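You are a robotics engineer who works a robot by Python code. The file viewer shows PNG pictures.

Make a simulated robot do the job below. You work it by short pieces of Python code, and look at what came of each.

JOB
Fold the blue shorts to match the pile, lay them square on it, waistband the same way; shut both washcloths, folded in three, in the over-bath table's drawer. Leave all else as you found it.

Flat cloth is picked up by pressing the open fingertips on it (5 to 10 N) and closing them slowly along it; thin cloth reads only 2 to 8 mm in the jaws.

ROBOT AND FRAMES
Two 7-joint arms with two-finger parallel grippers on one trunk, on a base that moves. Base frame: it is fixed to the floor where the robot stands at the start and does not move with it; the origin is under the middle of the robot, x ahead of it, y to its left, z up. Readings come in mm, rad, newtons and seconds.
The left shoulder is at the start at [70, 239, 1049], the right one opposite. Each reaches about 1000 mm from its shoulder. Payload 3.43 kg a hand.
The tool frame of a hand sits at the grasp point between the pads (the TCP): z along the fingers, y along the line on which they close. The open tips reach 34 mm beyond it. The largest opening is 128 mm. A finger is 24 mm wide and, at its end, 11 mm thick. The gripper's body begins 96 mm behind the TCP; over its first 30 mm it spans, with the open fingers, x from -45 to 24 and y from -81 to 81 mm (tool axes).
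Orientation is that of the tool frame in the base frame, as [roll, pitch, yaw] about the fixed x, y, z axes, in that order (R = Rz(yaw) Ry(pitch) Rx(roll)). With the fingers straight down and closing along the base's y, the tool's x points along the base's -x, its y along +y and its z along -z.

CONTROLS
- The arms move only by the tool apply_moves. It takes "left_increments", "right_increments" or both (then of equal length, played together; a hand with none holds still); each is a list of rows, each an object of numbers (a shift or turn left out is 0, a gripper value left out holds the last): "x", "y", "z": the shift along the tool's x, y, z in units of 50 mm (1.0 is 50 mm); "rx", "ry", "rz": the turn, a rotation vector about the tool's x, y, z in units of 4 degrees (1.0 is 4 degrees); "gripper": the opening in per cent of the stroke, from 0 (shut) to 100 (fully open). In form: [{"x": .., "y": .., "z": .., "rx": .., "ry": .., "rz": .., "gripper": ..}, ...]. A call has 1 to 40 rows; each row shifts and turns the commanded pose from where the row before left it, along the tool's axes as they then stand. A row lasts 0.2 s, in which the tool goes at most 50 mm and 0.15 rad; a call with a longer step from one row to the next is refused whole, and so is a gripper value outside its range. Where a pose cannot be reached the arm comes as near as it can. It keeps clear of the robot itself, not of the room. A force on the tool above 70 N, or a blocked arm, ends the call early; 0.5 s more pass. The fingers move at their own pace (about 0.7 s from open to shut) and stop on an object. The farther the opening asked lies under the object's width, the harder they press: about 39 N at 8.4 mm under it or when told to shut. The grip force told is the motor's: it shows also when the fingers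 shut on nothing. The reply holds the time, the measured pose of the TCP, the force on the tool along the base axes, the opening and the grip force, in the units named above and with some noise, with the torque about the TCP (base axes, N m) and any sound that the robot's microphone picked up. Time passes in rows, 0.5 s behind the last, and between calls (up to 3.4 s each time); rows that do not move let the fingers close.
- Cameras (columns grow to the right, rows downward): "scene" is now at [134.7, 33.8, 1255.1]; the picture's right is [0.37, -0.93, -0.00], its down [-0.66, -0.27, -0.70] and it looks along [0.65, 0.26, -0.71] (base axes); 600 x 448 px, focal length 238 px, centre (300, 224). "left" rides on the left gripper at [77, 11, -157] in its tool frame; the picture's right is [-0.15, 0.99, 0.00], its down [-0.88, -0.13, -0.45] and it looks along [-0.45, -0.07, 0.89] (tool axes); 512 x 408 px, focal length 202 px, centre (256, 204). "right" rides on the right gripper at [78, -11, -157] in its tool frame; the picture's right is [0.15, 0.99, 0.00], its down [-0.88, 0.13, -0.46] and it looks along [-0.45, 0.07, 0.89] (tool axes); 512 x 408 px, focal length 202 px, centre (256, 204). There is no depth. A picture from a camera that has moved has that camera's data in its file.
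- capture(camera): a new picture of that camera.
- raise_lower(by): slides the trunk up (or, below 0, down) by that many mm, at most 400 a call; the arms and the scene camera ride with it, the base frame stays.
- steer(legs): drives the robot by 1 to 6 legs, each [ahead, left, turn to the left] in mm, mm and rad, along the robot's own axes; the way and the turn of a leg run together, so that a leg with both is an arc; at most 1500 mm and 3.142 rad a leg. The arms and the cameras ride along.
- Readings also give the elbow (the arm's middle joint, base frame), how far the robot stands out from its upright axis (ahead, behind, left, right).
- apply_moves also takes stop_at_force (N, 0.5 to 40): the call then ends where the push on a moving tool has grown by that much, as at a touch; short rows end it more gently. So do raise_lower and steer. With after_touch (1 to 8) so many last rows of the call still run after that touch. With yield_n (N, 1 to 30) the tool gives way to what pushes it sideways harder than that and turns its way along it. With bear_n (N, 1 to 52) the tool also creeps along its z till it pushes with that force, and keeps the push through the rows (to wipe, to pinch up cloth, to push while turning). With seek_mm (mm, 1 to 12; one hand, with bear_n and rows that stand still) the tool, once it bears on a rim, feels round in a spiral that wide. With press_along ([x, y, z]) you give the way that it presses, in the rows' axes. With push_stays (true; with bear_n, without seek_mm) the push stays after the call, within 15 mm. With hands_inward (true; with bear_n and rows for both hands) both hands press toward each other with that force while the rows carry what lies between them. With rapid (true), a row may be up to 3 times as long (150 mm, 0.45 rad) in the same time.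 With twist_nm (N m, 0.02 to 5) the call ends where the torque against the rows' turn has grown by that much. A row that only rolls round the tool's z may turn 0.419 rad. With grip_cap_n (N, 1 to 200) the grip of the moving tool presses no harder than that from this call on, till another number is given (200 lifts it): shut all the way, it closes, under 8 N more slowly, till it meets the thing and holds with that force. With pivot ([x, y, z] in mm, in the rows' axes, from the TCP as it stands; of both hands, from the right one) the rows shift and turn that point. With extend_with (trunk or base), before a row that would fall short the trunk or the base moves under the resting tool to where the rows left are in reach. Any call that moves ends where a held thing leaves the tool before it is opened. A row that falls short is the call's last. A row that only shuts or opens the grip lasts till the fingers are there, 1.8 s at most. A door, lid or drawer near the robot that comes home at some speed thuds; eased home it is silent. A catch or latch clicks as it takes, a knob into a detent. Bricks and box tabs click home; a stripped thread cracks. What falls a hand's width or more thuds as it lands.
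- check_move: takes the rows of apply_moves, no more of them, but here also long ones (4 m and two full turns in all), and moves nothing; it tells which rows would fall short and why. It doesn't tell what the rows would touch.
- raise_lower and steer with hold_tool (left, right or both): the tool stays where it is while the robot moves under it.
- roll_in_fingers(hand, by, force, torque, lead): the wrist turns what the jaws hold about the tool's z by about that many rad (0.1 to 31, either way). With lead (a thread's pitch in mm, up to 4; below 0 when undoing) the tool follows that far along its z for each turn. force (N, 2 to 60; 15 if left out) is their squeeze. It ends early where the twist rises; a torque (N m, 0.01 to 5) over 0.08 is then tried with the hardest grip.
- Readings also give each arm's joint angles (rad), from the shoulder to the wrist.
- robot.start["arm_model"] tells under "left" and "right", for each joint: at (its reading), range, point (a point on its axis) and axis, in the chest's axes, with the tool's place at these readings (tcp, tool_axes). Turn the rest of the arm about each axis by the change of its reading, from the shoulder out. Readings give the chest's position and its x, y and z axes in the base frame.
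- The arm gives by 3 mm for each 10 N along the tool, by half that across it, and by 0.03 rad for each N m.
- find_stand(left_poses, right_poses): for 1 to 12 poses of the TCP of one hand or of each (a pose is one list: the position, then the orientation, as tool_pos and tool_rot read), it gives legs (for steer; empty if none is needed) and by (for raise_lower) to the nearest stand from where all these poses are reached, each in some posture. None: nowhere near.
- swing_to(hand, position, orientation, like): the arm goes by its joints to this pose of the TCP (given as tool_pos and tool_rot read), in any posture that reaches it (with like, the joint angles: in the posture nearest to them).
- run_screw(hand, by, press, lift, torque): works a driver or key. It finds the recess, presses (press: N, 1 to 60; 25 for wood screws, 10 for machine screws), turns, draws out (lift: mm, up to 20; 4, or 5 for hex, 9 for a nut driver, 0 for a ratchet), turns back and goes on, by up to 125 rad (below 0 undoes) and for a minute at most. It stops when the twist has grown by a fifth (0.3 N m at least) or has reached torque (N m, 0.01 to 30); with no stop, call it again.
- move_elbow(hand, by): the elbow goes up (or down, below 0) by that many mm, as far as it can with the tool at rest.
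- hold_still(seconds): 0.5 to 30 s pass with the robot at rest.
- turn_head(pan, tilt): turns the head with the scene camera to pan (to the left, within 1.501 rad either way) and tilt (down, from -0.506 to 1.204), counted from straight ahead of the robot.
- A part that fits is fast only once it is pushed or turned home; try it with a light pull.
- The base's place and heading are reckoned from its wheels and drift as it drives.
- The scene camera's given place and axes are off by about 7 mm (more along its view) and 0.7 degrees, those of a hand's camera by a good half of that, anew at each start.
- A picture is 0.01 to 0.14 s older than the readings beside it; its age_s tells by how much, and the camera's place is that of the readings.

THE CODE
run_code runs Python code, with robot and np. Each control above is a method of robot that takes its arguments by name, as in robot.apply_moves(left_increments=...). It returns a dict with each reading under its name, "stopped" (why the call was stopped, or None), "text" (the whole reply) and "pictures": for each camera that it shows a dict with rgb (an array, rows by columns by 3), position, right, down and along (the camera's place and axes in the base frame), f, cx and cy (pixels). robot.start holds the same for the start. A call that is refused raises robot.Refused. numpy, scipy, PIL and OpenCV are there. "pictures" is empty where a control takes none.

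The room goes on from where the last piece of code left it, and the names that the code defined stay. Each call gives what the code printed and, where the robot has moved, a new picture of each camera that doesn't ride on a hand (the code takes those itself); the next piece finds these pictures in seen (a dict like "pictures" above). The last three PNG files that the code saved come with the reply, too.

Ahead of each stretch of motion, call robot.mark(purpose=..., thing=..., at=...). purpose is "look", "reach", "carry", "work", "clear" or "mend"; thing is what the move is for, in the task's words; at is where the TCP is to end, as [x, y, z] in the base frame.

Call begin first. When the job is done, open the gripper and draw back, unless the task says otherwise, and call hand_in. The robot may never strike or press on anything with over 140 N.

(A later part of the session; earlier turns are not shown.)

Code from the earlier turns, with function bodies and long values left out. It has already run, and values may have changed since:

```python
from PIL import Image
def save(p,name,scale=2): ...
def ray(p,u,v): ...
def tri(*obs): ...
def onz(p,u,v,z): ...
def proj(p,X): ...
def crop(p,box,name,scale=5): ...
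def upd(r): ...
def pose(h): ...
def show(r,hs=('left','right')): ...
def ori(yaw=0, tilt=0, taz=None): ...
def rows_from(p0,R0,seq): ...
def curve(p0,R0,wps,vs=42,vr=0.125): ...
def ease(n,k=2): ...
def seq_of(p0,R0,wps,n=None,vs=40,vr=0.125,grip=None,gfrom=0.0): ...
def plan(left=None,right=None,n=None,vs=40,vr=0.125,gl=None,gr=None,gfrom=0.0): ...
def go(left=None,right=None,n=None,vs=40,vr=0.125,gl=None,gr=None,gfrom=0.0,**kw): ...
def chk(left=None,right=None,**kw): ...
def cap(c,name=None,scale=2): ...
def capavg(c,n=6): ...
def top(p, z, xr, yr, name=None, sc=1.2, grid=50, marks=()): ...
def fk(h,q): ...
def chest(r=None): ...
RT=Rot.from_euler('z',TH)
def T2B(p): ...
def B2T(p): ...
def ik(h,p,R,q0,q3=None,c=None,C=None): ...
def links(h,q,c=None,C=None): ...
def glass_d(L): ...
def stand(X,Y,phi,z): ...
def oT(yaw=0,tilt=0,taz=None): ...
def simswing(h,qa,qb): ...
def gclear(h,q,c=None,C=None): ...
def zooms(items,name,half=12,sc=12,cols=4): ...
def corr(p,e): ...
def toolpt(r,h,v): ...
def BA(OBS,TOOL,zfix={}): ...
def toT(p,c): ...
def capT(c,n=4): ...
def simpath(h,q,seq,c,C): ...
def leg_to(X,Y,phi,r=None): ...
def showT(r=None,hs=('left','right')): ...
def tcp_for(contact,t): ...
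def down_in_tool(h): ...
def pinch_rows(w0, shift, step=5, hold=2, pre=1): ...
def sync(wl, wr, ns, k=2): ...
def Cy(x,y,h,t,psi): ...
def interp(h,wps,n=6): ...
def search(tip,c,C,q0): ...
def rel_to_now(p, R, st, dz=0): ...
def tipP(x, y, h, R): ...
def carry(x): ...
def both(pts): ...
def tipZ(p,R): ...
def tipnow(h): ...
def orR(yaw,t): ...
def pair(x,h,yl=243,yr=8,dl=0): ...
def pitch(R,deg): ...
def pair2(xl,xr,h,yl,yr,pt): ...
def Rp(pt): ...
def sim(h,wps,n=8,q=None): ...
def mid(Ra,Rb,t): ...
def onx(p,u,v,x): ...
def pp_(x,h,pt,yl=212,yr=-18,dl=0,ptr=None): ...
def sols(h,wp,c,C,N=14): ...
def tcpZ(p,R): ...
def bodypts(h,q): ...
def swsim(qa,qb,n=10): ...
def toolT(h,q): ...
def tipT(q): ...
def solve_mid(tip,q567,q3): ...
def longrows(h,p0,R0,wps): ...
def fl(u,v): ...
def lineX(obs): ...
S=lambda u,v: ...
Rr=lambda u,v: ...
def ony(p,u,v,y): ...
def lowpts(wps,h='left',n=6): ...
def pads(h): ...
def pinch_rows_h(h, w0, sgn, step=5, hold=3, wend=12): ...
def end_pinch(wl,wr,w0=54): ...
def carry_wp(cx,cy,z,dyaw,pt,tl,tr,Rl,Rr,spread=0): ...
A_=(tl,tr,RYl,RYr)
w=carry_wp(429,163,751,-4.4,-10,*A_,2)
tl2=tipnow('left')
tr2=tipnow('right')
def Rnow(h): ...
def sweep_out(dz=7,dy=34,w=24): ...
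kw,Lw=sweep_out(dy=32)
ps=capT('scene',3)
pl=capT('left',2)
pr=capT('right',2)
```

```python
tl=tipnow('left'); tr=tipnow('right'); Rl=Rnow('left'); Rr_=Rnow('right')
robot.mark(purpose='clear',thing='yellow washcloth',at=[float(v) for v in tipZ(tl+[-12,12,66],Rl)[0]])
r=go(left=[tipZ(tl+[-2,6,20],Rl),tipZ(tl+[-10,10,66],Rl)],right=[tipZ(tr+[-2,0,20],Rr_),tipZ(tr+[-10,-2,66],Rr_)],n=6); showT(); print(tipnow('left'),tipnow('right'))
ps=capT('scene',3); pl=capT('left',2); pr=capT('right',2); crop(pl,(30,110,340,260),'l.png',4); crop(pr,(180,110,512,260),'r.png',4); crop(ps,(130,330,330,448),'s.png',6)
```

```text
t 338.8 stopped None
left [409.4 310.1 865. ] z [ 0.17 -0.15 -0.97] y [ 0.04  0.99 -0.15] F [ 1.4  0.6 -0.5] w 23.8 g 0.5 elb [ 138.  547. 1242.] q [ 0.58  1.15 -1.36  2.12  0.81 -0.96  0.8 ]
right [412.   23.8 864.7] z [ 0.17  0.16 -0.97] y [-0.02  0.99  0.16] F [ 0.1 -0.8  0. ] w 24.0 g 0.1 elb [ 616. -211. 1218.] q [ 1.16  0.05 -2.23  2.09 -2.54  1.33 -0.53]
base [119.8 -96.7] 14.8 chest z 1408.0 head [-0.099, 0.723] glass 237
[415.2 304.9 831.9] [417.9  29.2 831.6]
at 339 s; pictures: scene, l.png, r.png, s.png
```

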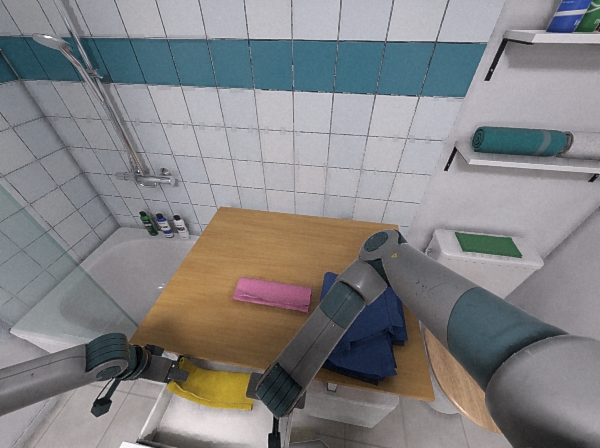

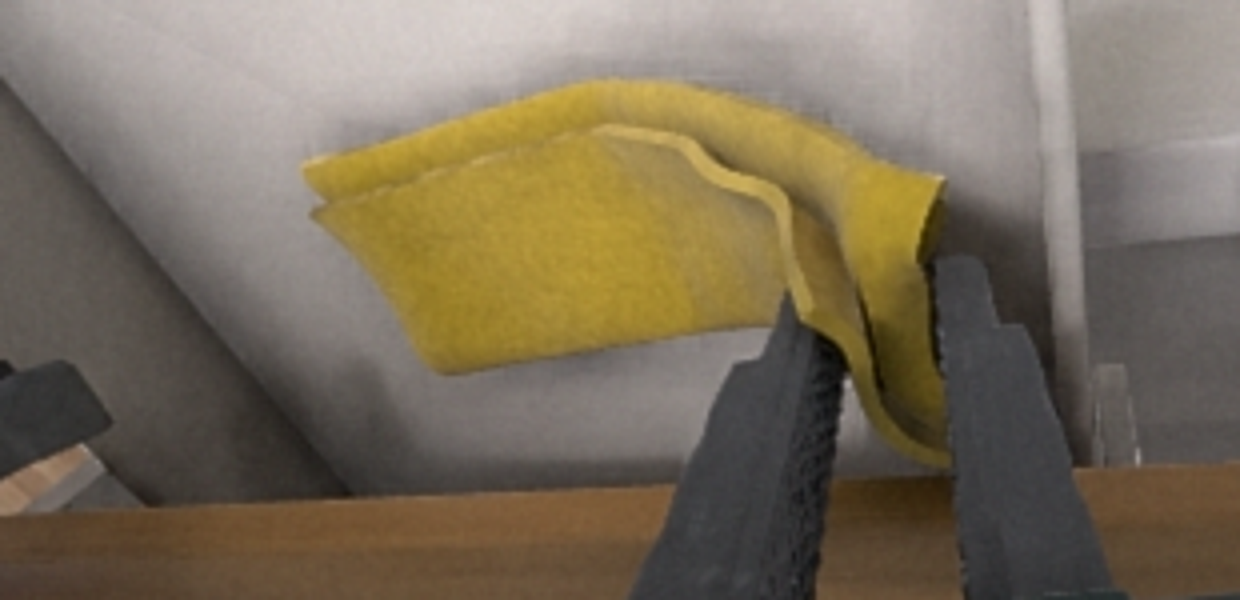

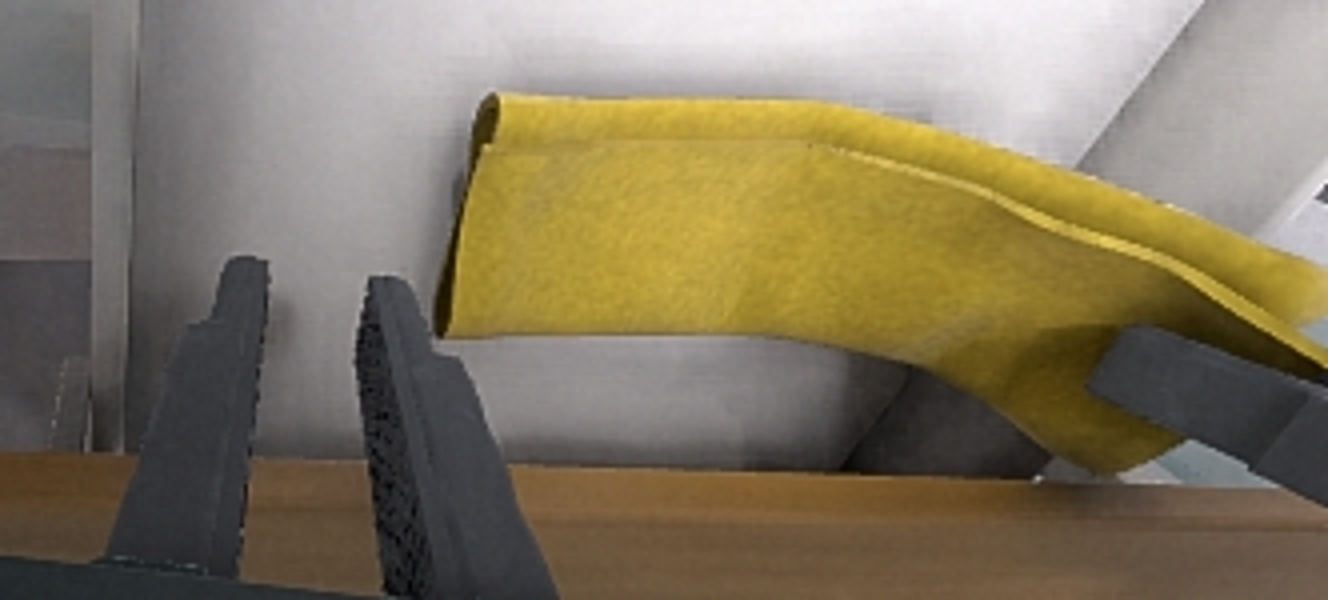

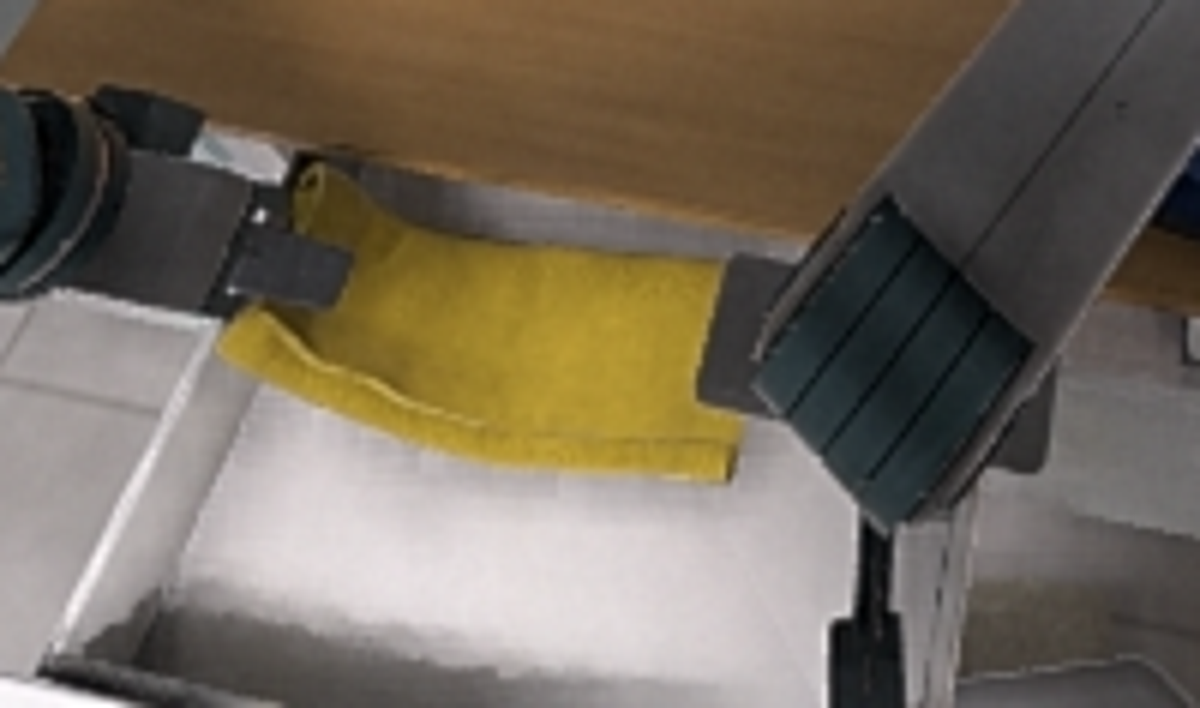

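```python
print('right end',onz(pr,180+497/4,110+95/4,760),onz(pr,180+440/4,110+335/4,760))
Rl=Rnow('left')
w=[tipZ([420,297,800],Rl),tipZ([426,284,768],Rl),tipZ([427,248,762],Rl)]
robot.mark(purpose='mend',thing='yellow washcloth: lay its left end down again',at=[float(v) for v in w[-1][0]])
r=go(left=w,n=10); showT(hs=('left',)); print(tipnow('left'))
ps=capT('scene',3); pl=capT('left',2); pr=capT('right',2); crop(pl,(30,110,340,260),'l.png',4); crop(pr,(180,100,512,250),'r.png',4); crop(ps,(130,330,330,448),'s.png',6)
```

```text
right end [383.   93.6 760. ] [475.   99.8 760. ]
t 341.3 stopped None
left [421.9 254.7 797.1] z [ 0.17 -0.15 -0.97] y [ 0.04  0.99 -0.14] F [0.3 3.2 5.6] w 24.0 g 1.1 elb [ 170.  510. 1176.] q [ 0.51  0.96 -1.4   1.99  0.65 -0.97  0.88]
base [119.8 -96.7] 14.8 chest z 1408.0 head [-0.099, 0.723] glass 267
[427.8 249.7 764. ]
at 341 s; pictures: scene, l.png, r.png, s.png
```

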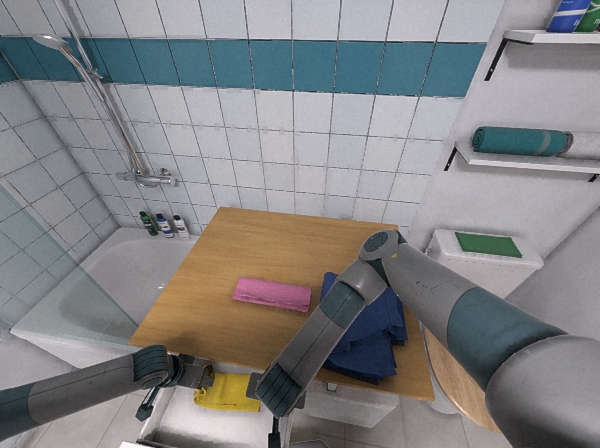

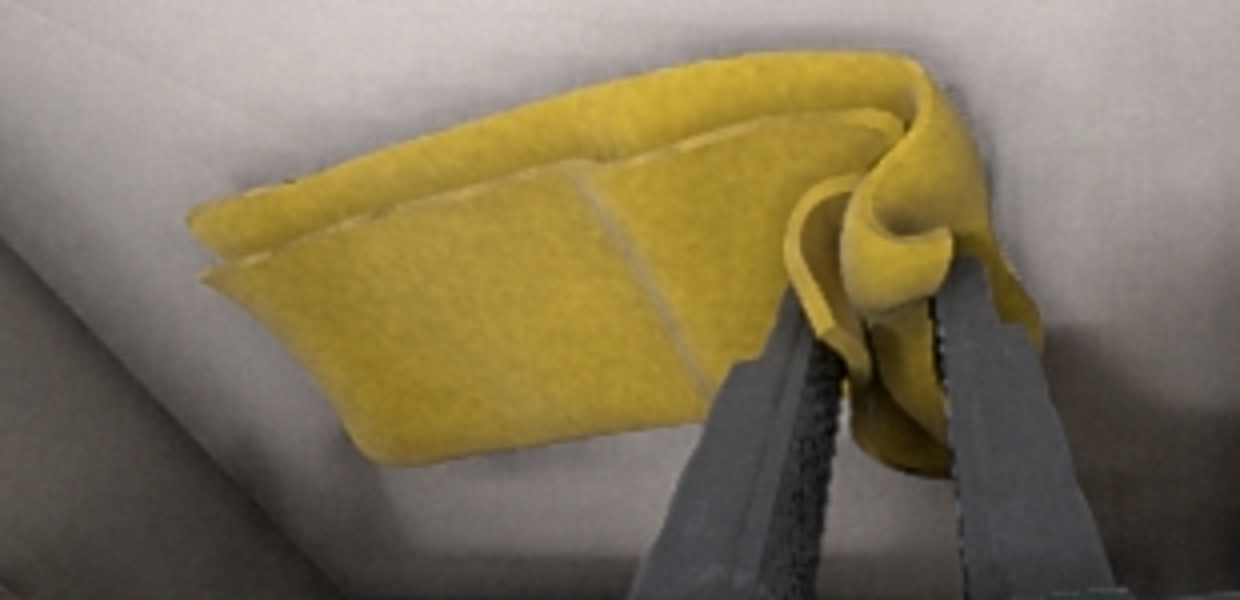

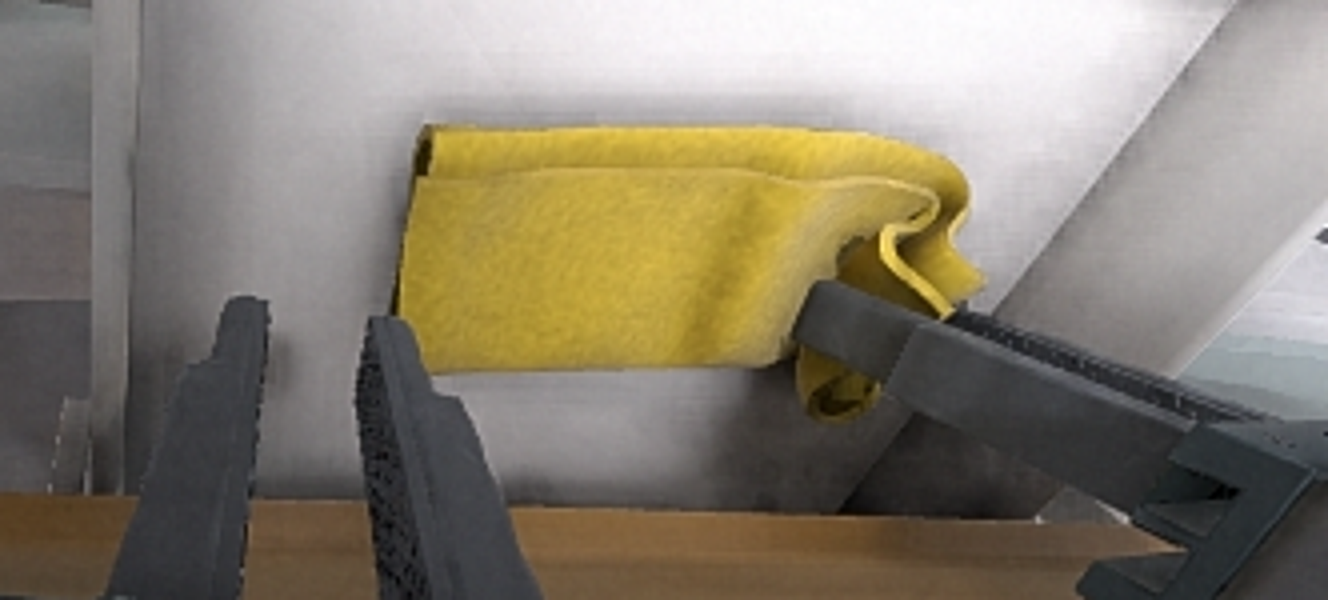

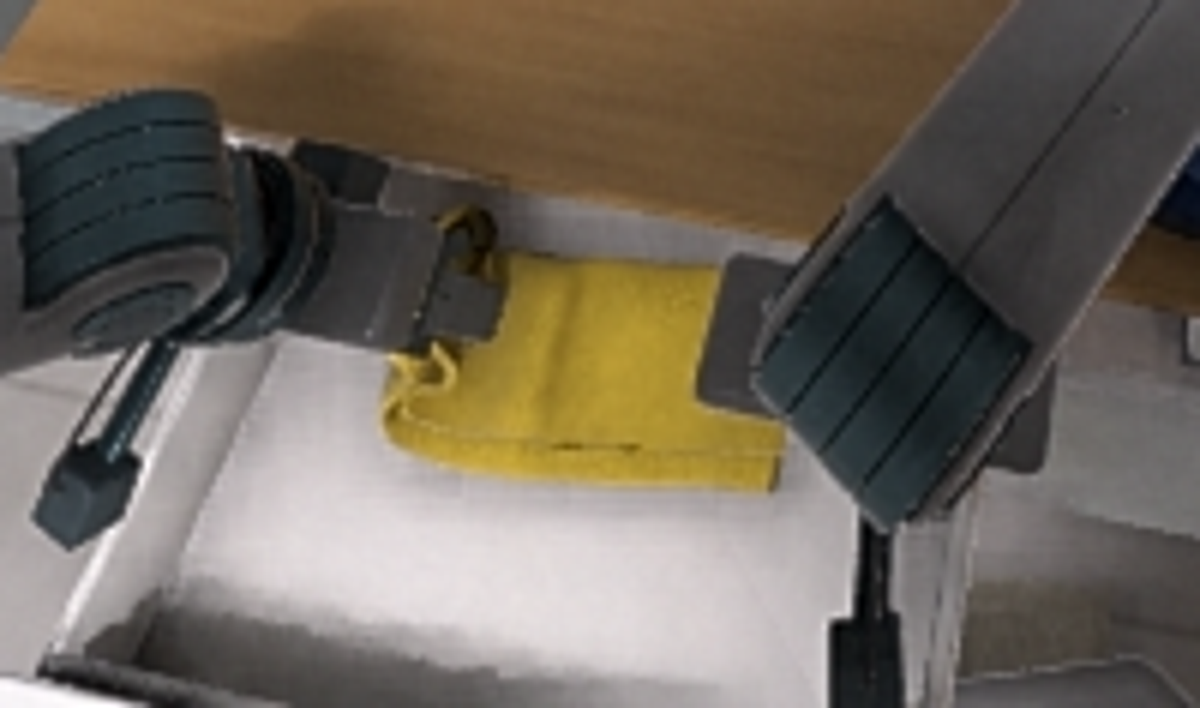

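```python
print('right end',onz(pr,180+430/4,100+126/4,762),onz(pr,180+397/4,100+310/4,762),'near nose',onz(pr,180+700/4,100+128/4,762),'far',onz(pr,180+450/4,100+372/4,762),onz(pr,180+750/4,100+366/4,762))
Rl=Rnow('left'); Rr_=Rnow('right')
Lw=[tipZ([428,252,772],Rl),tipZ([429,254,782],Rl)]
Rw=[tipZ([426,80,800],Rr_),tipZ([431,96,768],Rr_)]
kw=sync(Lw,Rw,[3,3])
for row in kw['right_increments']: row['gripper']=0
t=robot.check_move(**kw)['text']; print(t)
if 'every row' in t:
    robot.mark(purpose='mend',thing='yellow washcloth: draw it straight',at=[float(v) for v in tipZ([431,48,756],Rr_)[0]])
    r=upd(robot.apply_moves(**kw))
    r=upd(robot.apply_moves(right_increments=[{} for _ in range(7)],bear_n=3.5,press_along=down_in_tool('right'),push_stays=True)); showT(); print(tipnow('left'),tipnow('right'))
    ps=capT('scene',3); pl=capT('left',2); pr=capT('right',2); crop(pl,(30,110,340,260),'l.png',4); crop(pr,(180,100,512,250),'r.png',4); crop(ps,(130,330,330,448),'s.png',6)
```

```text
right end [381.9  70.6 762. ] [446.6  75.4 762. ] near nose [372.2 159.3 762. ] far [471.6 102.4 762. ] [460.1 227.  762. ]
every row is in reach
t 344.8 stopped None
left [422.5 257.9 812.8] z [ 0.17 -0.15 -0.97] y [ 0.04  0.99 -0.15] F [ 0.7  1.1 -0.2] w 23.8 g 0.2 elb [ 169.  516. 1185.] q [ 0.53  0.99 -1.39  2.02  0.68 -0.99  0.88]
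right [424.8  91.4 799.5] z [ 0.18  0.16 -0.97] y [-0.02  0.99  0.16] F [ 0.  -0.6  1. ] w 0.0 g 30.0 elb [ 584. -167. 1189.] q [ 1.08 -0.06 -2.23  1.76 -2.51  1.18 -0.63]
base [119.8 -96.7] 14.8 chest z 1408.0 head [-0.099, 0.723] glass 263
[428.3 252.7 779.7] [430.8  96.8 766.5]
at 345 s; pictures: scene, l.png, r.png, s.png
```

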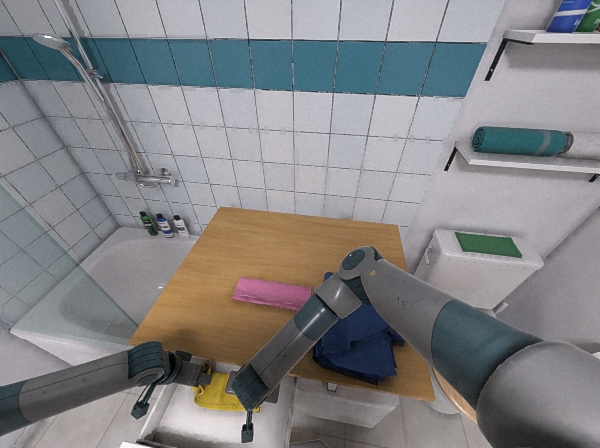

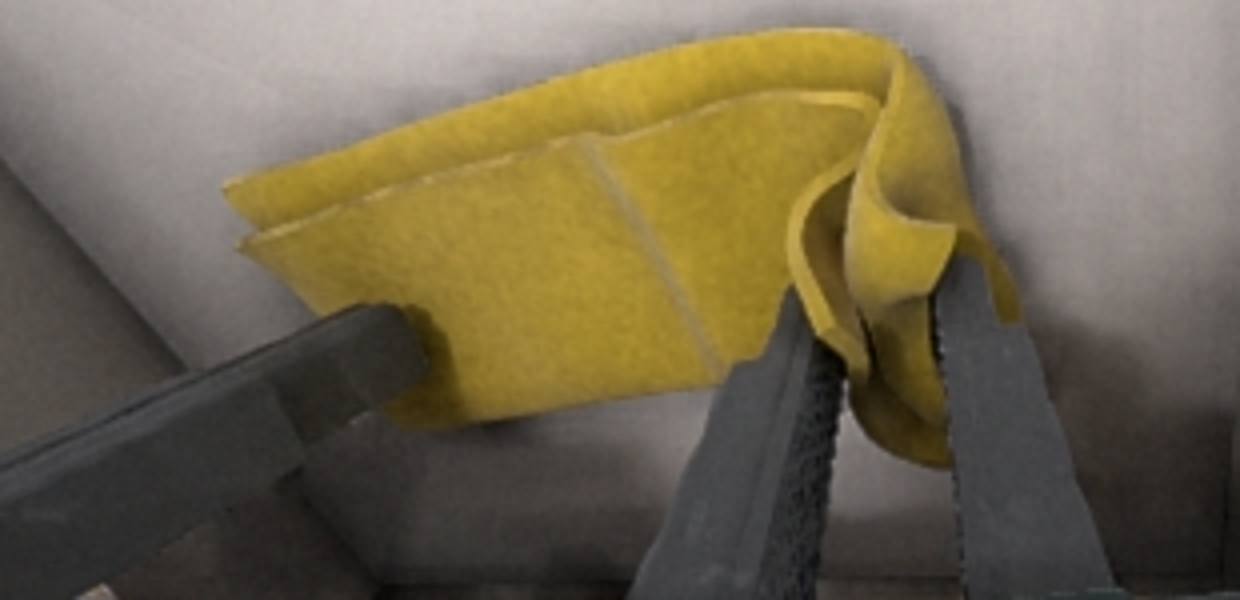

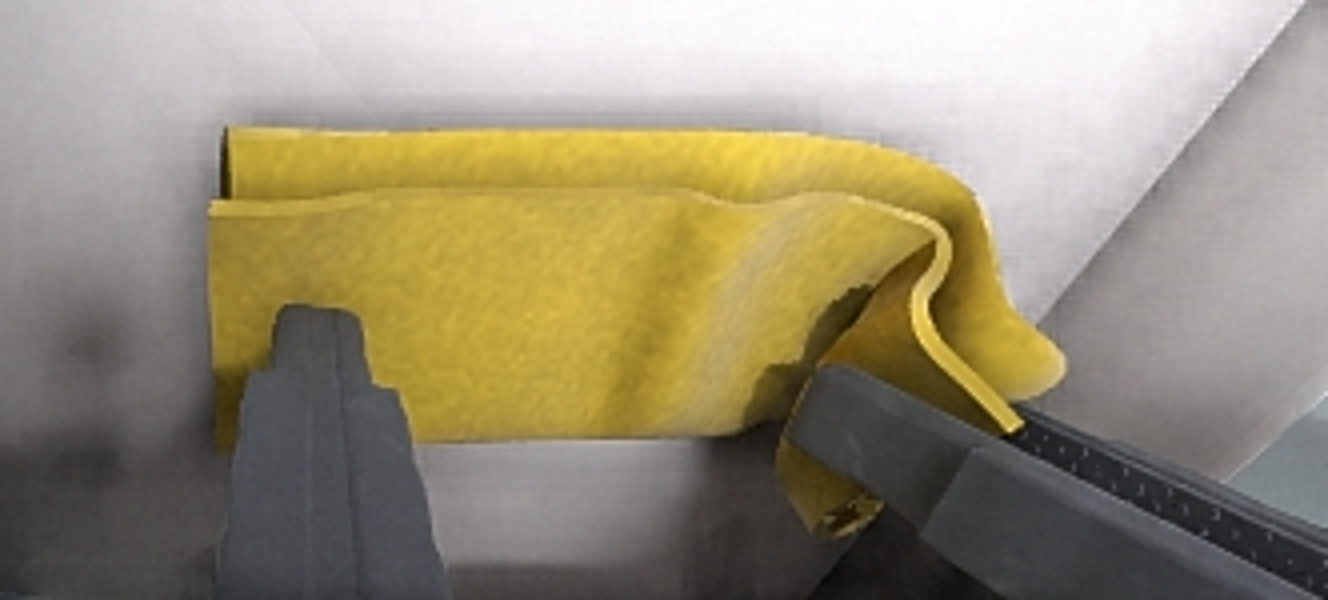

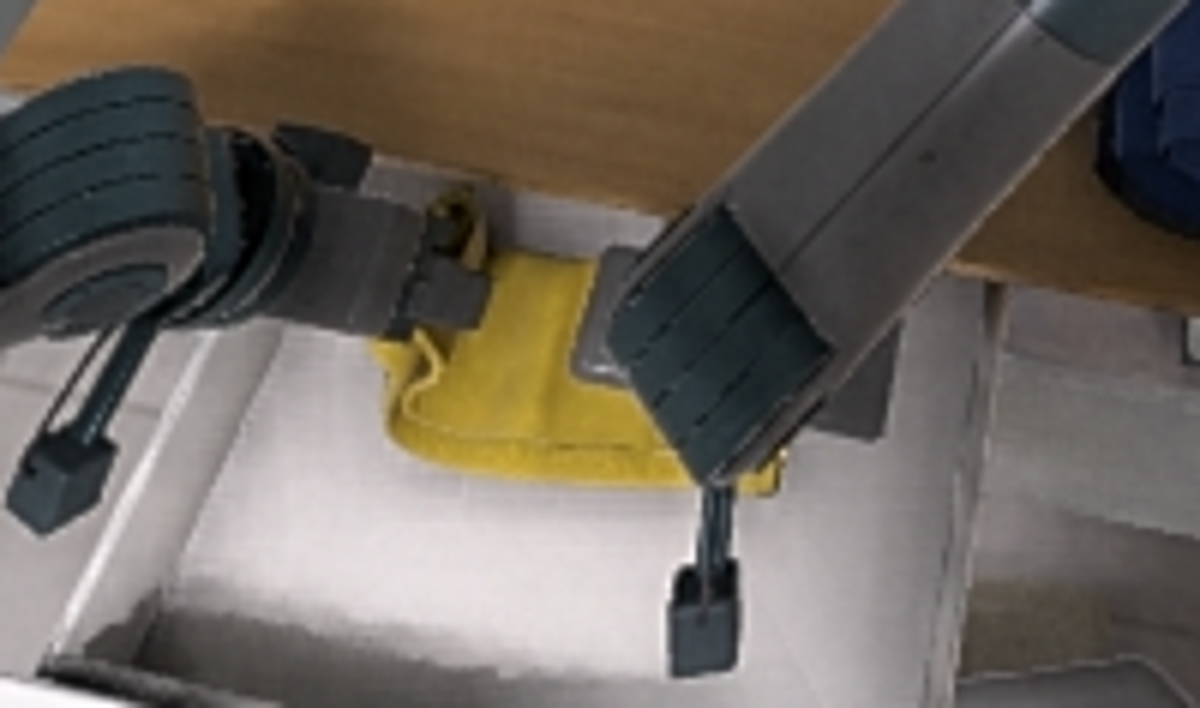

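```python
d=down_in_tool('right')
r=upd(robot.apply_moves(right_increments=[{} for _ in range(5)],bear_n=3.5,press_along=d,push_stays=True)); showT(hs=('right',)); print(tipnow('right'))
if B2T(r['right_wrist_force'])[2]>2.2:
    p0,R0=pose('right'); seq=[(p0+RT.apply([-0.04*s_,-s_,0]),R0,None) for s_ in np.cumsum([3,5,7,7,7,7,6,4,2])]
    r=upd(robot.apply_moves(right_increments=rows_from(p0,R0,seq),bear_n=3.5,press_along=d,push_stays=True)); showT(); print(tipnow('left'),tipnow('right'))
ps=capT('scene',3); pl=capT('left',2); pr=capT('right',2); crop(pl,(0,110,340,260),'l.png',4); crop(pr,(180,100,512,250),'r.png',4); crop(ps,(130,330,330,448),'s.png',6)
```

```text
t 346.1 stopped None
right [425.2  91.1 797.2] z [ 0.18  0.16 -0.97] y [-0.02  0.99  0.16] F [-1.  -0.5  0.9] w 0.0 g 29.5 elb [ 583. -168. 1188.] q [ 1.07 -0.06 -2.24  1.76 -2.51  1.18 -0.63]
base [119.8 -96.7] 14.8 chest z 1408.0 head [-0.099, 0.723] glass 263
[431.3  96.6 764.2]
at 346 s; pictures: scene, l.png, r.png, s.png
```

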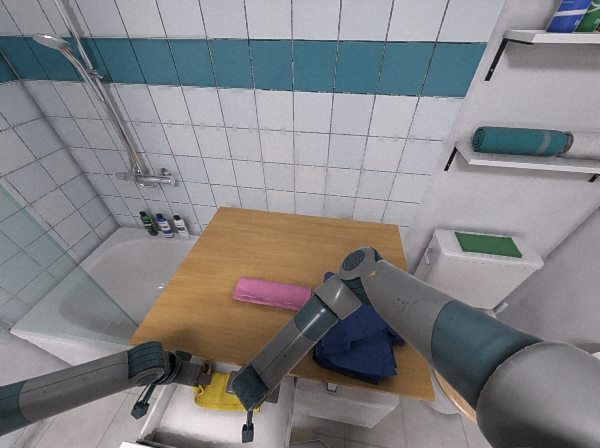

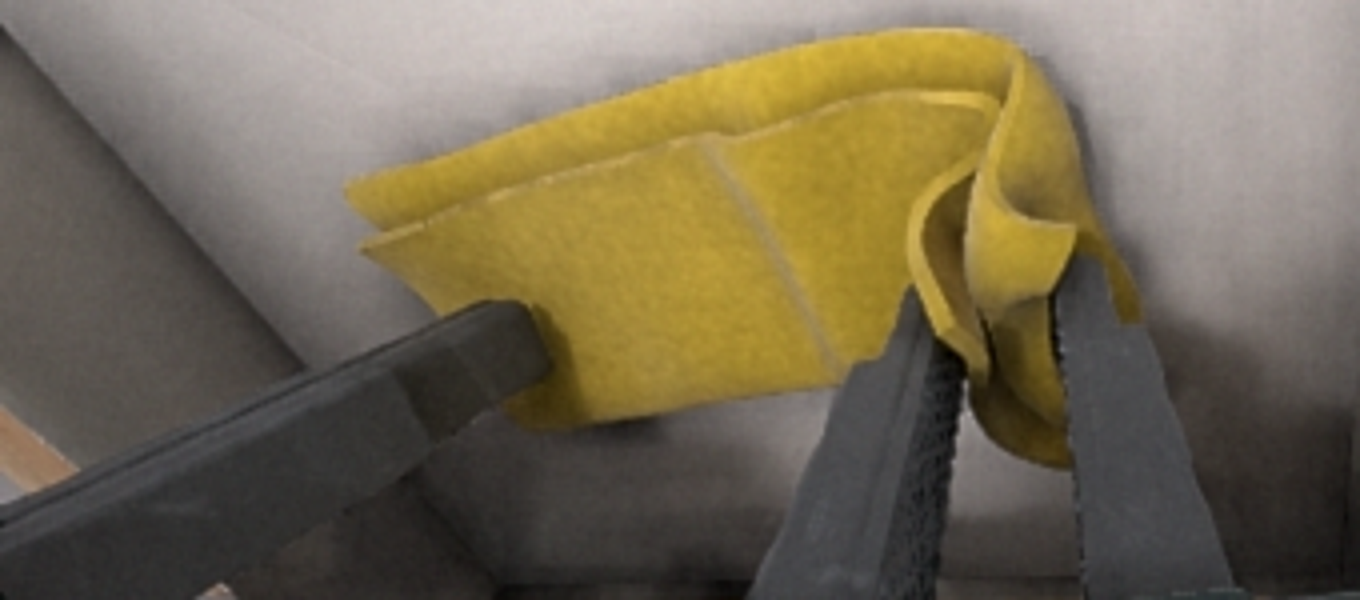

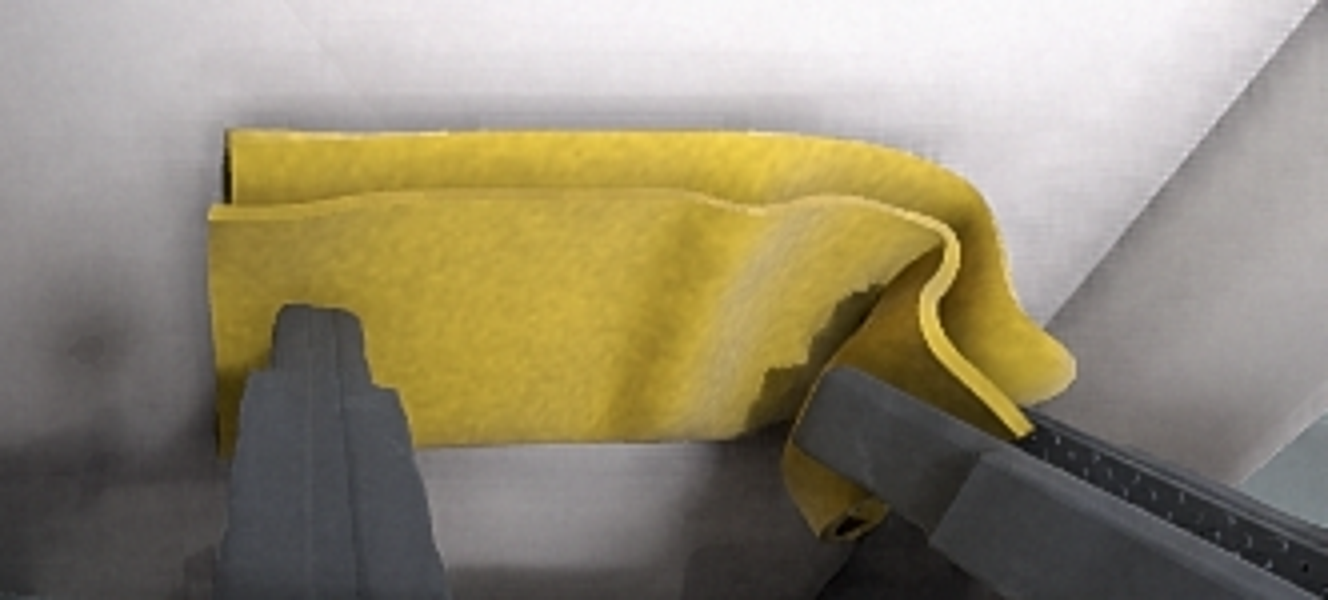

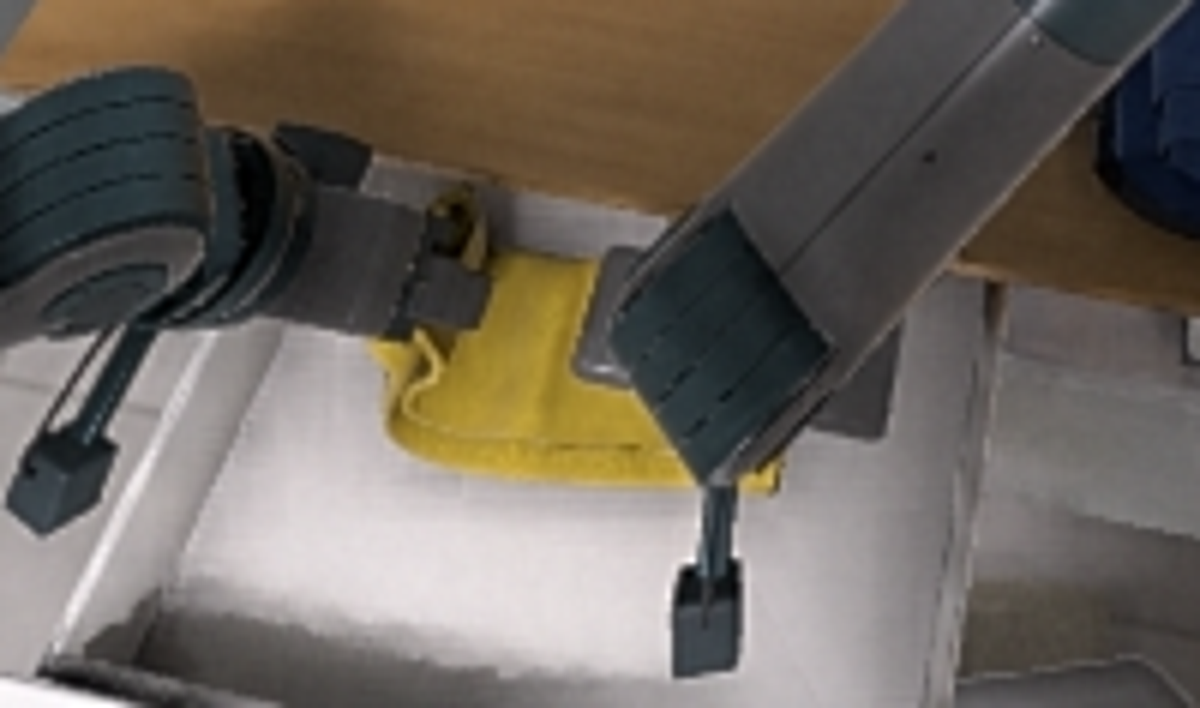

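```python
p0,R0=pose('right'); seq=[(p0+[0,0,-s_],R0,None) for s_ in np.cumsum([2,2,2,2,1.5])]
r=upd(robot.apply_moves(right_increments=rows_from(p0,R0,seq),stop_at_force=3)); showT(hs=('right',)); print(tipnow('right'))
if B2T(r['right_wrist_force'])[2]>1.8:
    p0,R0=pose('right'); seq=[(p0+RT.apply([-0.04*s_,-s_,0]),R0,None) for s_ in np.cumsum([3,5,7,7,7,7,6,4,2])]
    r=upd(robot.apply_moves(right_increments=rows_from(p0,R0,seq),bear_n=3.5,press_along=d,push_stays=True)); showT(); print(tipnow('left'),tipnow('right'))
ps=capT('scene',3); pl=capT('left',2); pr=capT('right',2); crop(pl,(0,110,340,260),'l.png',4); crop(pr,(180,100,512,250),'r.png',4); crop(ps,(130,330,330,448),'s.png',6)
```

```text
t 347.8 stopped stopped in row 5 (right hand): the force on the tool changed by as much as was asked; the commanded pose now lies on the row's line, as far along as the tool got
right [424.4  90.9 791.1] z [ 0.18  0.16 -0.97] y [-0.02  0.99  0.16] F [ 0.8 -0.1  2.6] w 0.0 g 29.8 elb [ 581. -168. 1184.] q [ 1.06 -0.06 -2.24  1.74 -2.52  1.17 -0.64]
base [119.8 -96.7] 14.8 chest z 1408.0 head [-0.099, 0.723] glass 263
[430.5  96.4 758.1]
t 350.1 stopped None
left [422.4 258.  812.7] z [ 0.17 -0.15 -0.97] y [ 0.04  0.99 -0.15] F [ 1.2  1.  -0.4] w 23.8 g 0.4 elb [ 169.  516. 1185.] q [ 0.53  0.99 -1.39  2.02  0.68 -0.98  0.88]
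right [422.7  43.1 790.7] z [ 0.18  0.16 -0.97] y [-0.02  0.99  0.16] F [-0.7  1.4  3.2] w 0.0 g 29.8 elb [ 592. -205. 1181.] q [ 1.06  0.02 -2.27  1.86 -2.6   1.19 -0.59]
base [119.8 -96.7] 14.8 chest z 1408.0 head [-0.099, 0.723] glass 263
[428.2 252.8 779.6] [428.8  48.6 757.7]
at 350 s; pictures: scene, l.png, r.png, s.png
```

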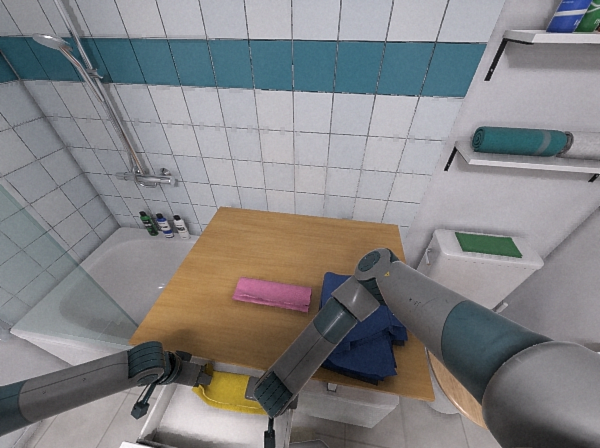

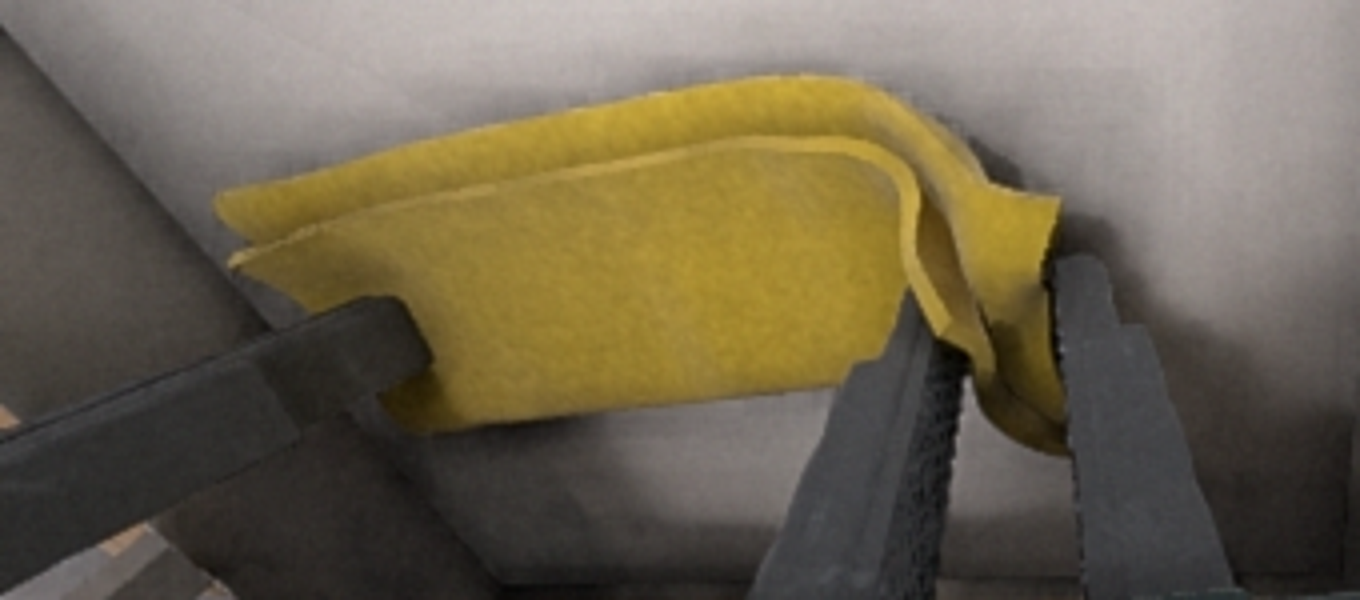

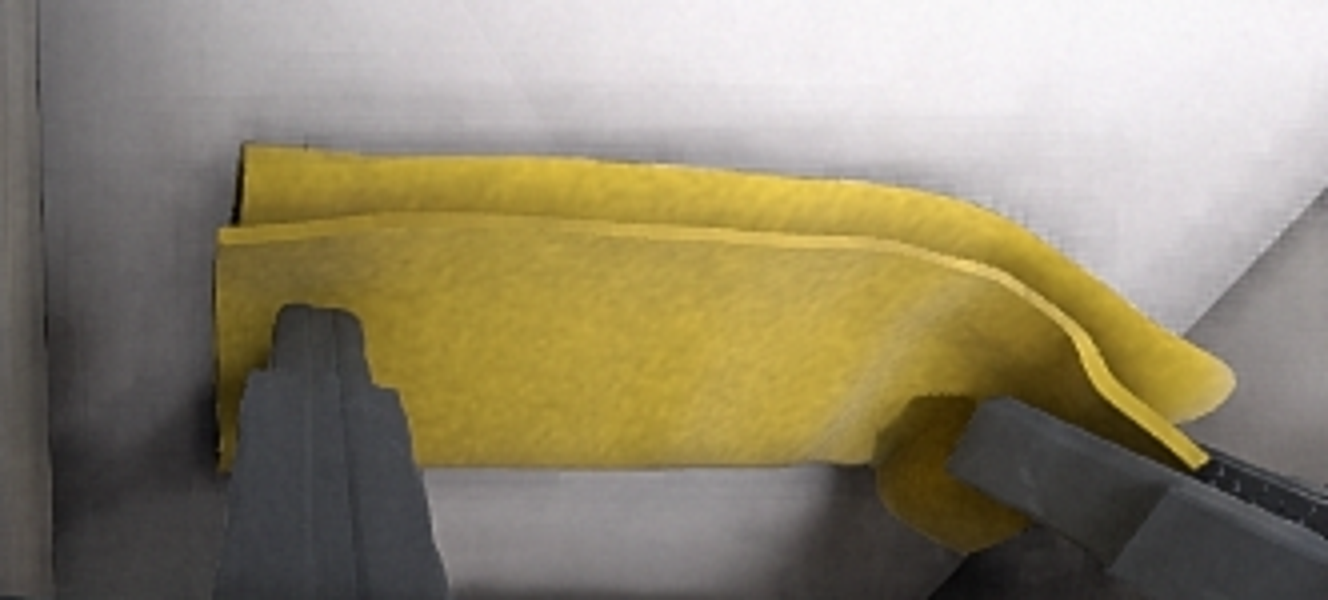

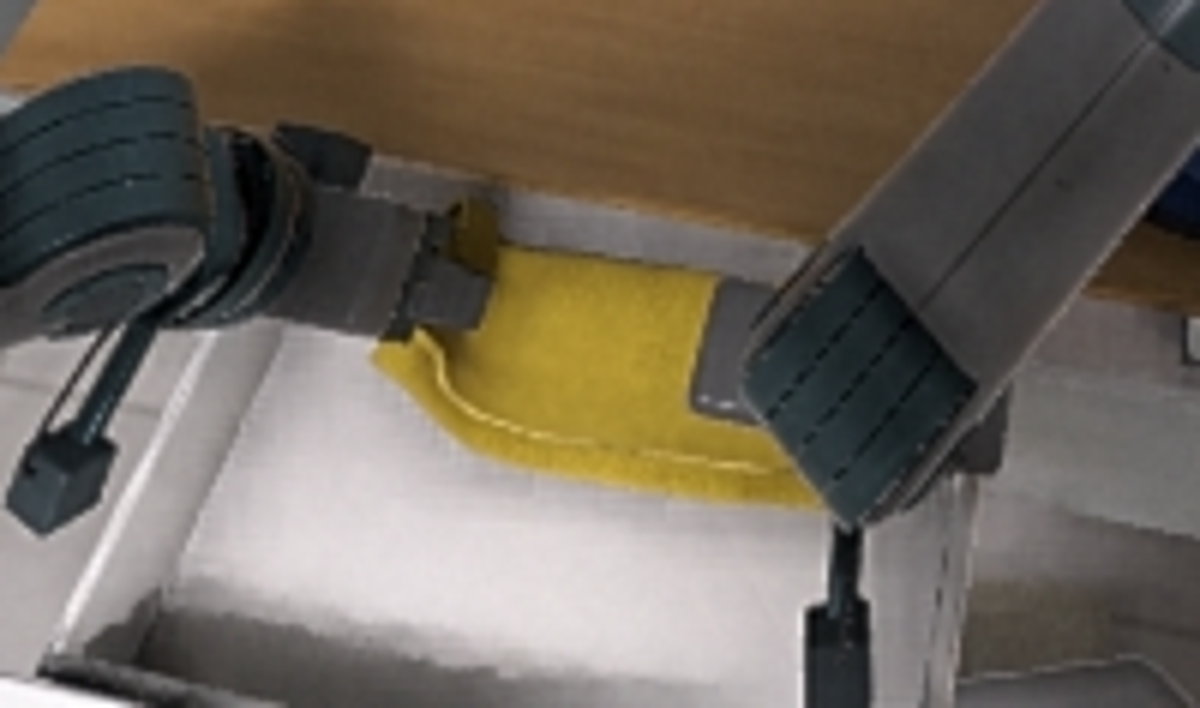

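```python
Rl=Rnow('left')
kw=plan(left=[tipZ([429,268,774],Rl),tipZ([430,287,769],Rl)],n=7)
for i,row in enumerate(kw['left_increments']): row['gripper']=float(min(50,30+5*i)/1.28)
robot.mark(purpose='mend',thing='yellow washcloth: lay its left end flat',at=[float(v) for v in tipZ([430,287,769],Rl)[0]])
r=upd(robot.apply_moves(**kw)); showT(); print(tipnow('left'),tipnow('right'))
ps=capT('scene',3); pl=capT('left',2); pr=capT('right',2); crop(pl,(0,110,340,260),'l.png',4); crop(pr,(180,100,512,250),'r.png',4); crop(ps,(130,330,330,448),'s.png',6)
```

```text
t 351.8 stopped None
left [424.2 292.6 802.4] z [ 0.17 -0.16 -0.97] y [ 0.04  0.99 -0.15] F [0.5 1.  0.5] w 49.7 g 0.1 elb [ 160.  524. 1197.] q [ 0.53  1.03 -1.39  1.95  0.75 -0.9   0.79]
right [422.7  43.  790.7] z [ 0.18  0.16 -0.97] y [-0.02  0.99  0.16] F [-1.1  1.2  3.4] w 0.0 g 29.7 elb [ 592. -205. 1181.] q [ 1.06  0.02 -2.27  1.86 -2.6   1.19 -0.59]
base [119.8 -96.7] 14.8 chest z 1408.0 head [-0.099, 0.723] glass 239
[430.  287.2 769.3] [428.8  48.5 757.7]
at 352 s; pictures: scene, l.png, r.png, s.png
```

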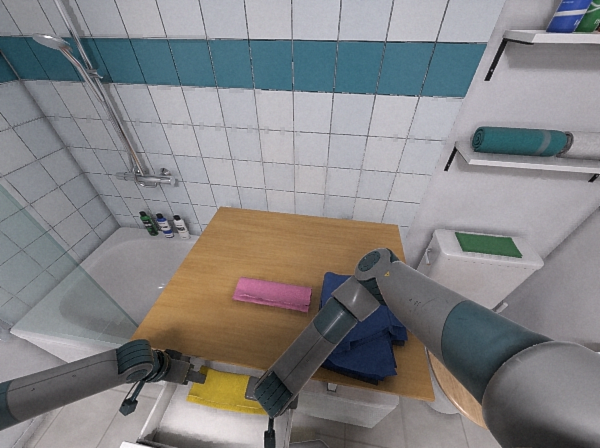

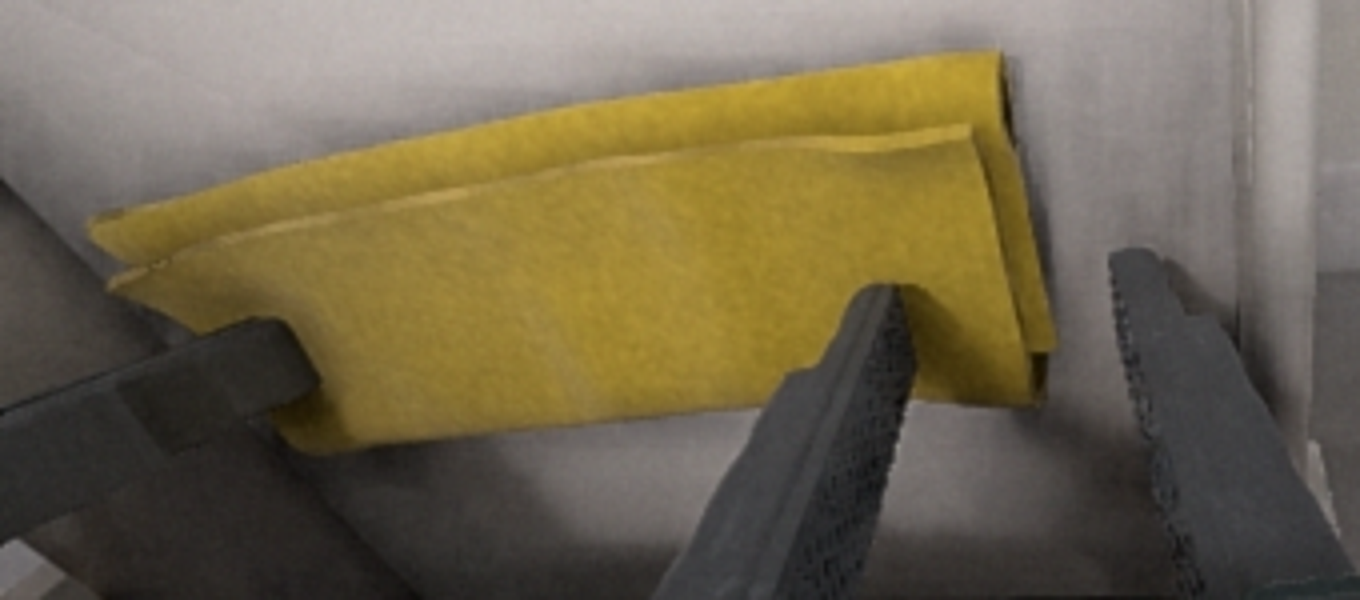

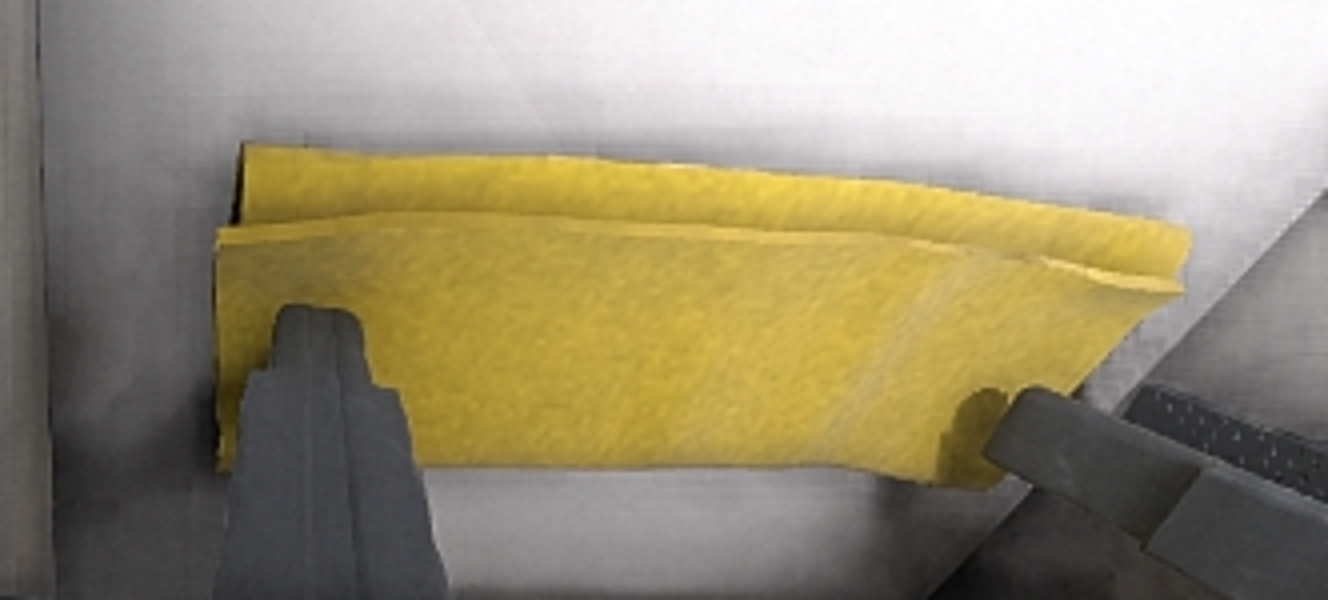

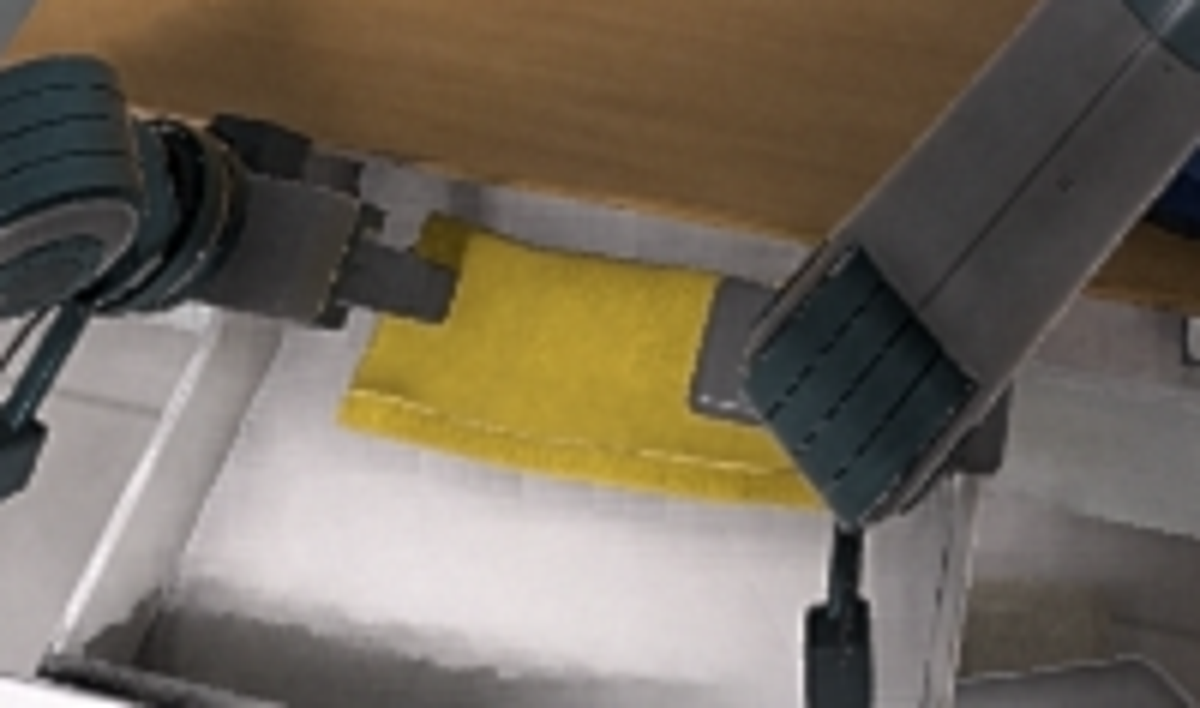

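```python
a=top(pl,762,(260,500),(-30,360),None,sc=2.6,grid=20); b=top(pr,762,(260,500),(-30,360),None,sc=2.6,grid=20)
Image.fromarray(np.vstack([a,b])).save('t.png')
print(tri((pl,1000/4,110+52/4),(pr,180+1188/4,100+228/4)),tri((pl,90/4,110+222/4),(pr,180+245/4,100+143/4)))
```

```text
(array([374.7, 293.7, 753.5]), [1.8, 1.8]) (array([377.6,  25.5, 764.7]), [0.3, 0.3])
at 352 s; pictures: t.png
```

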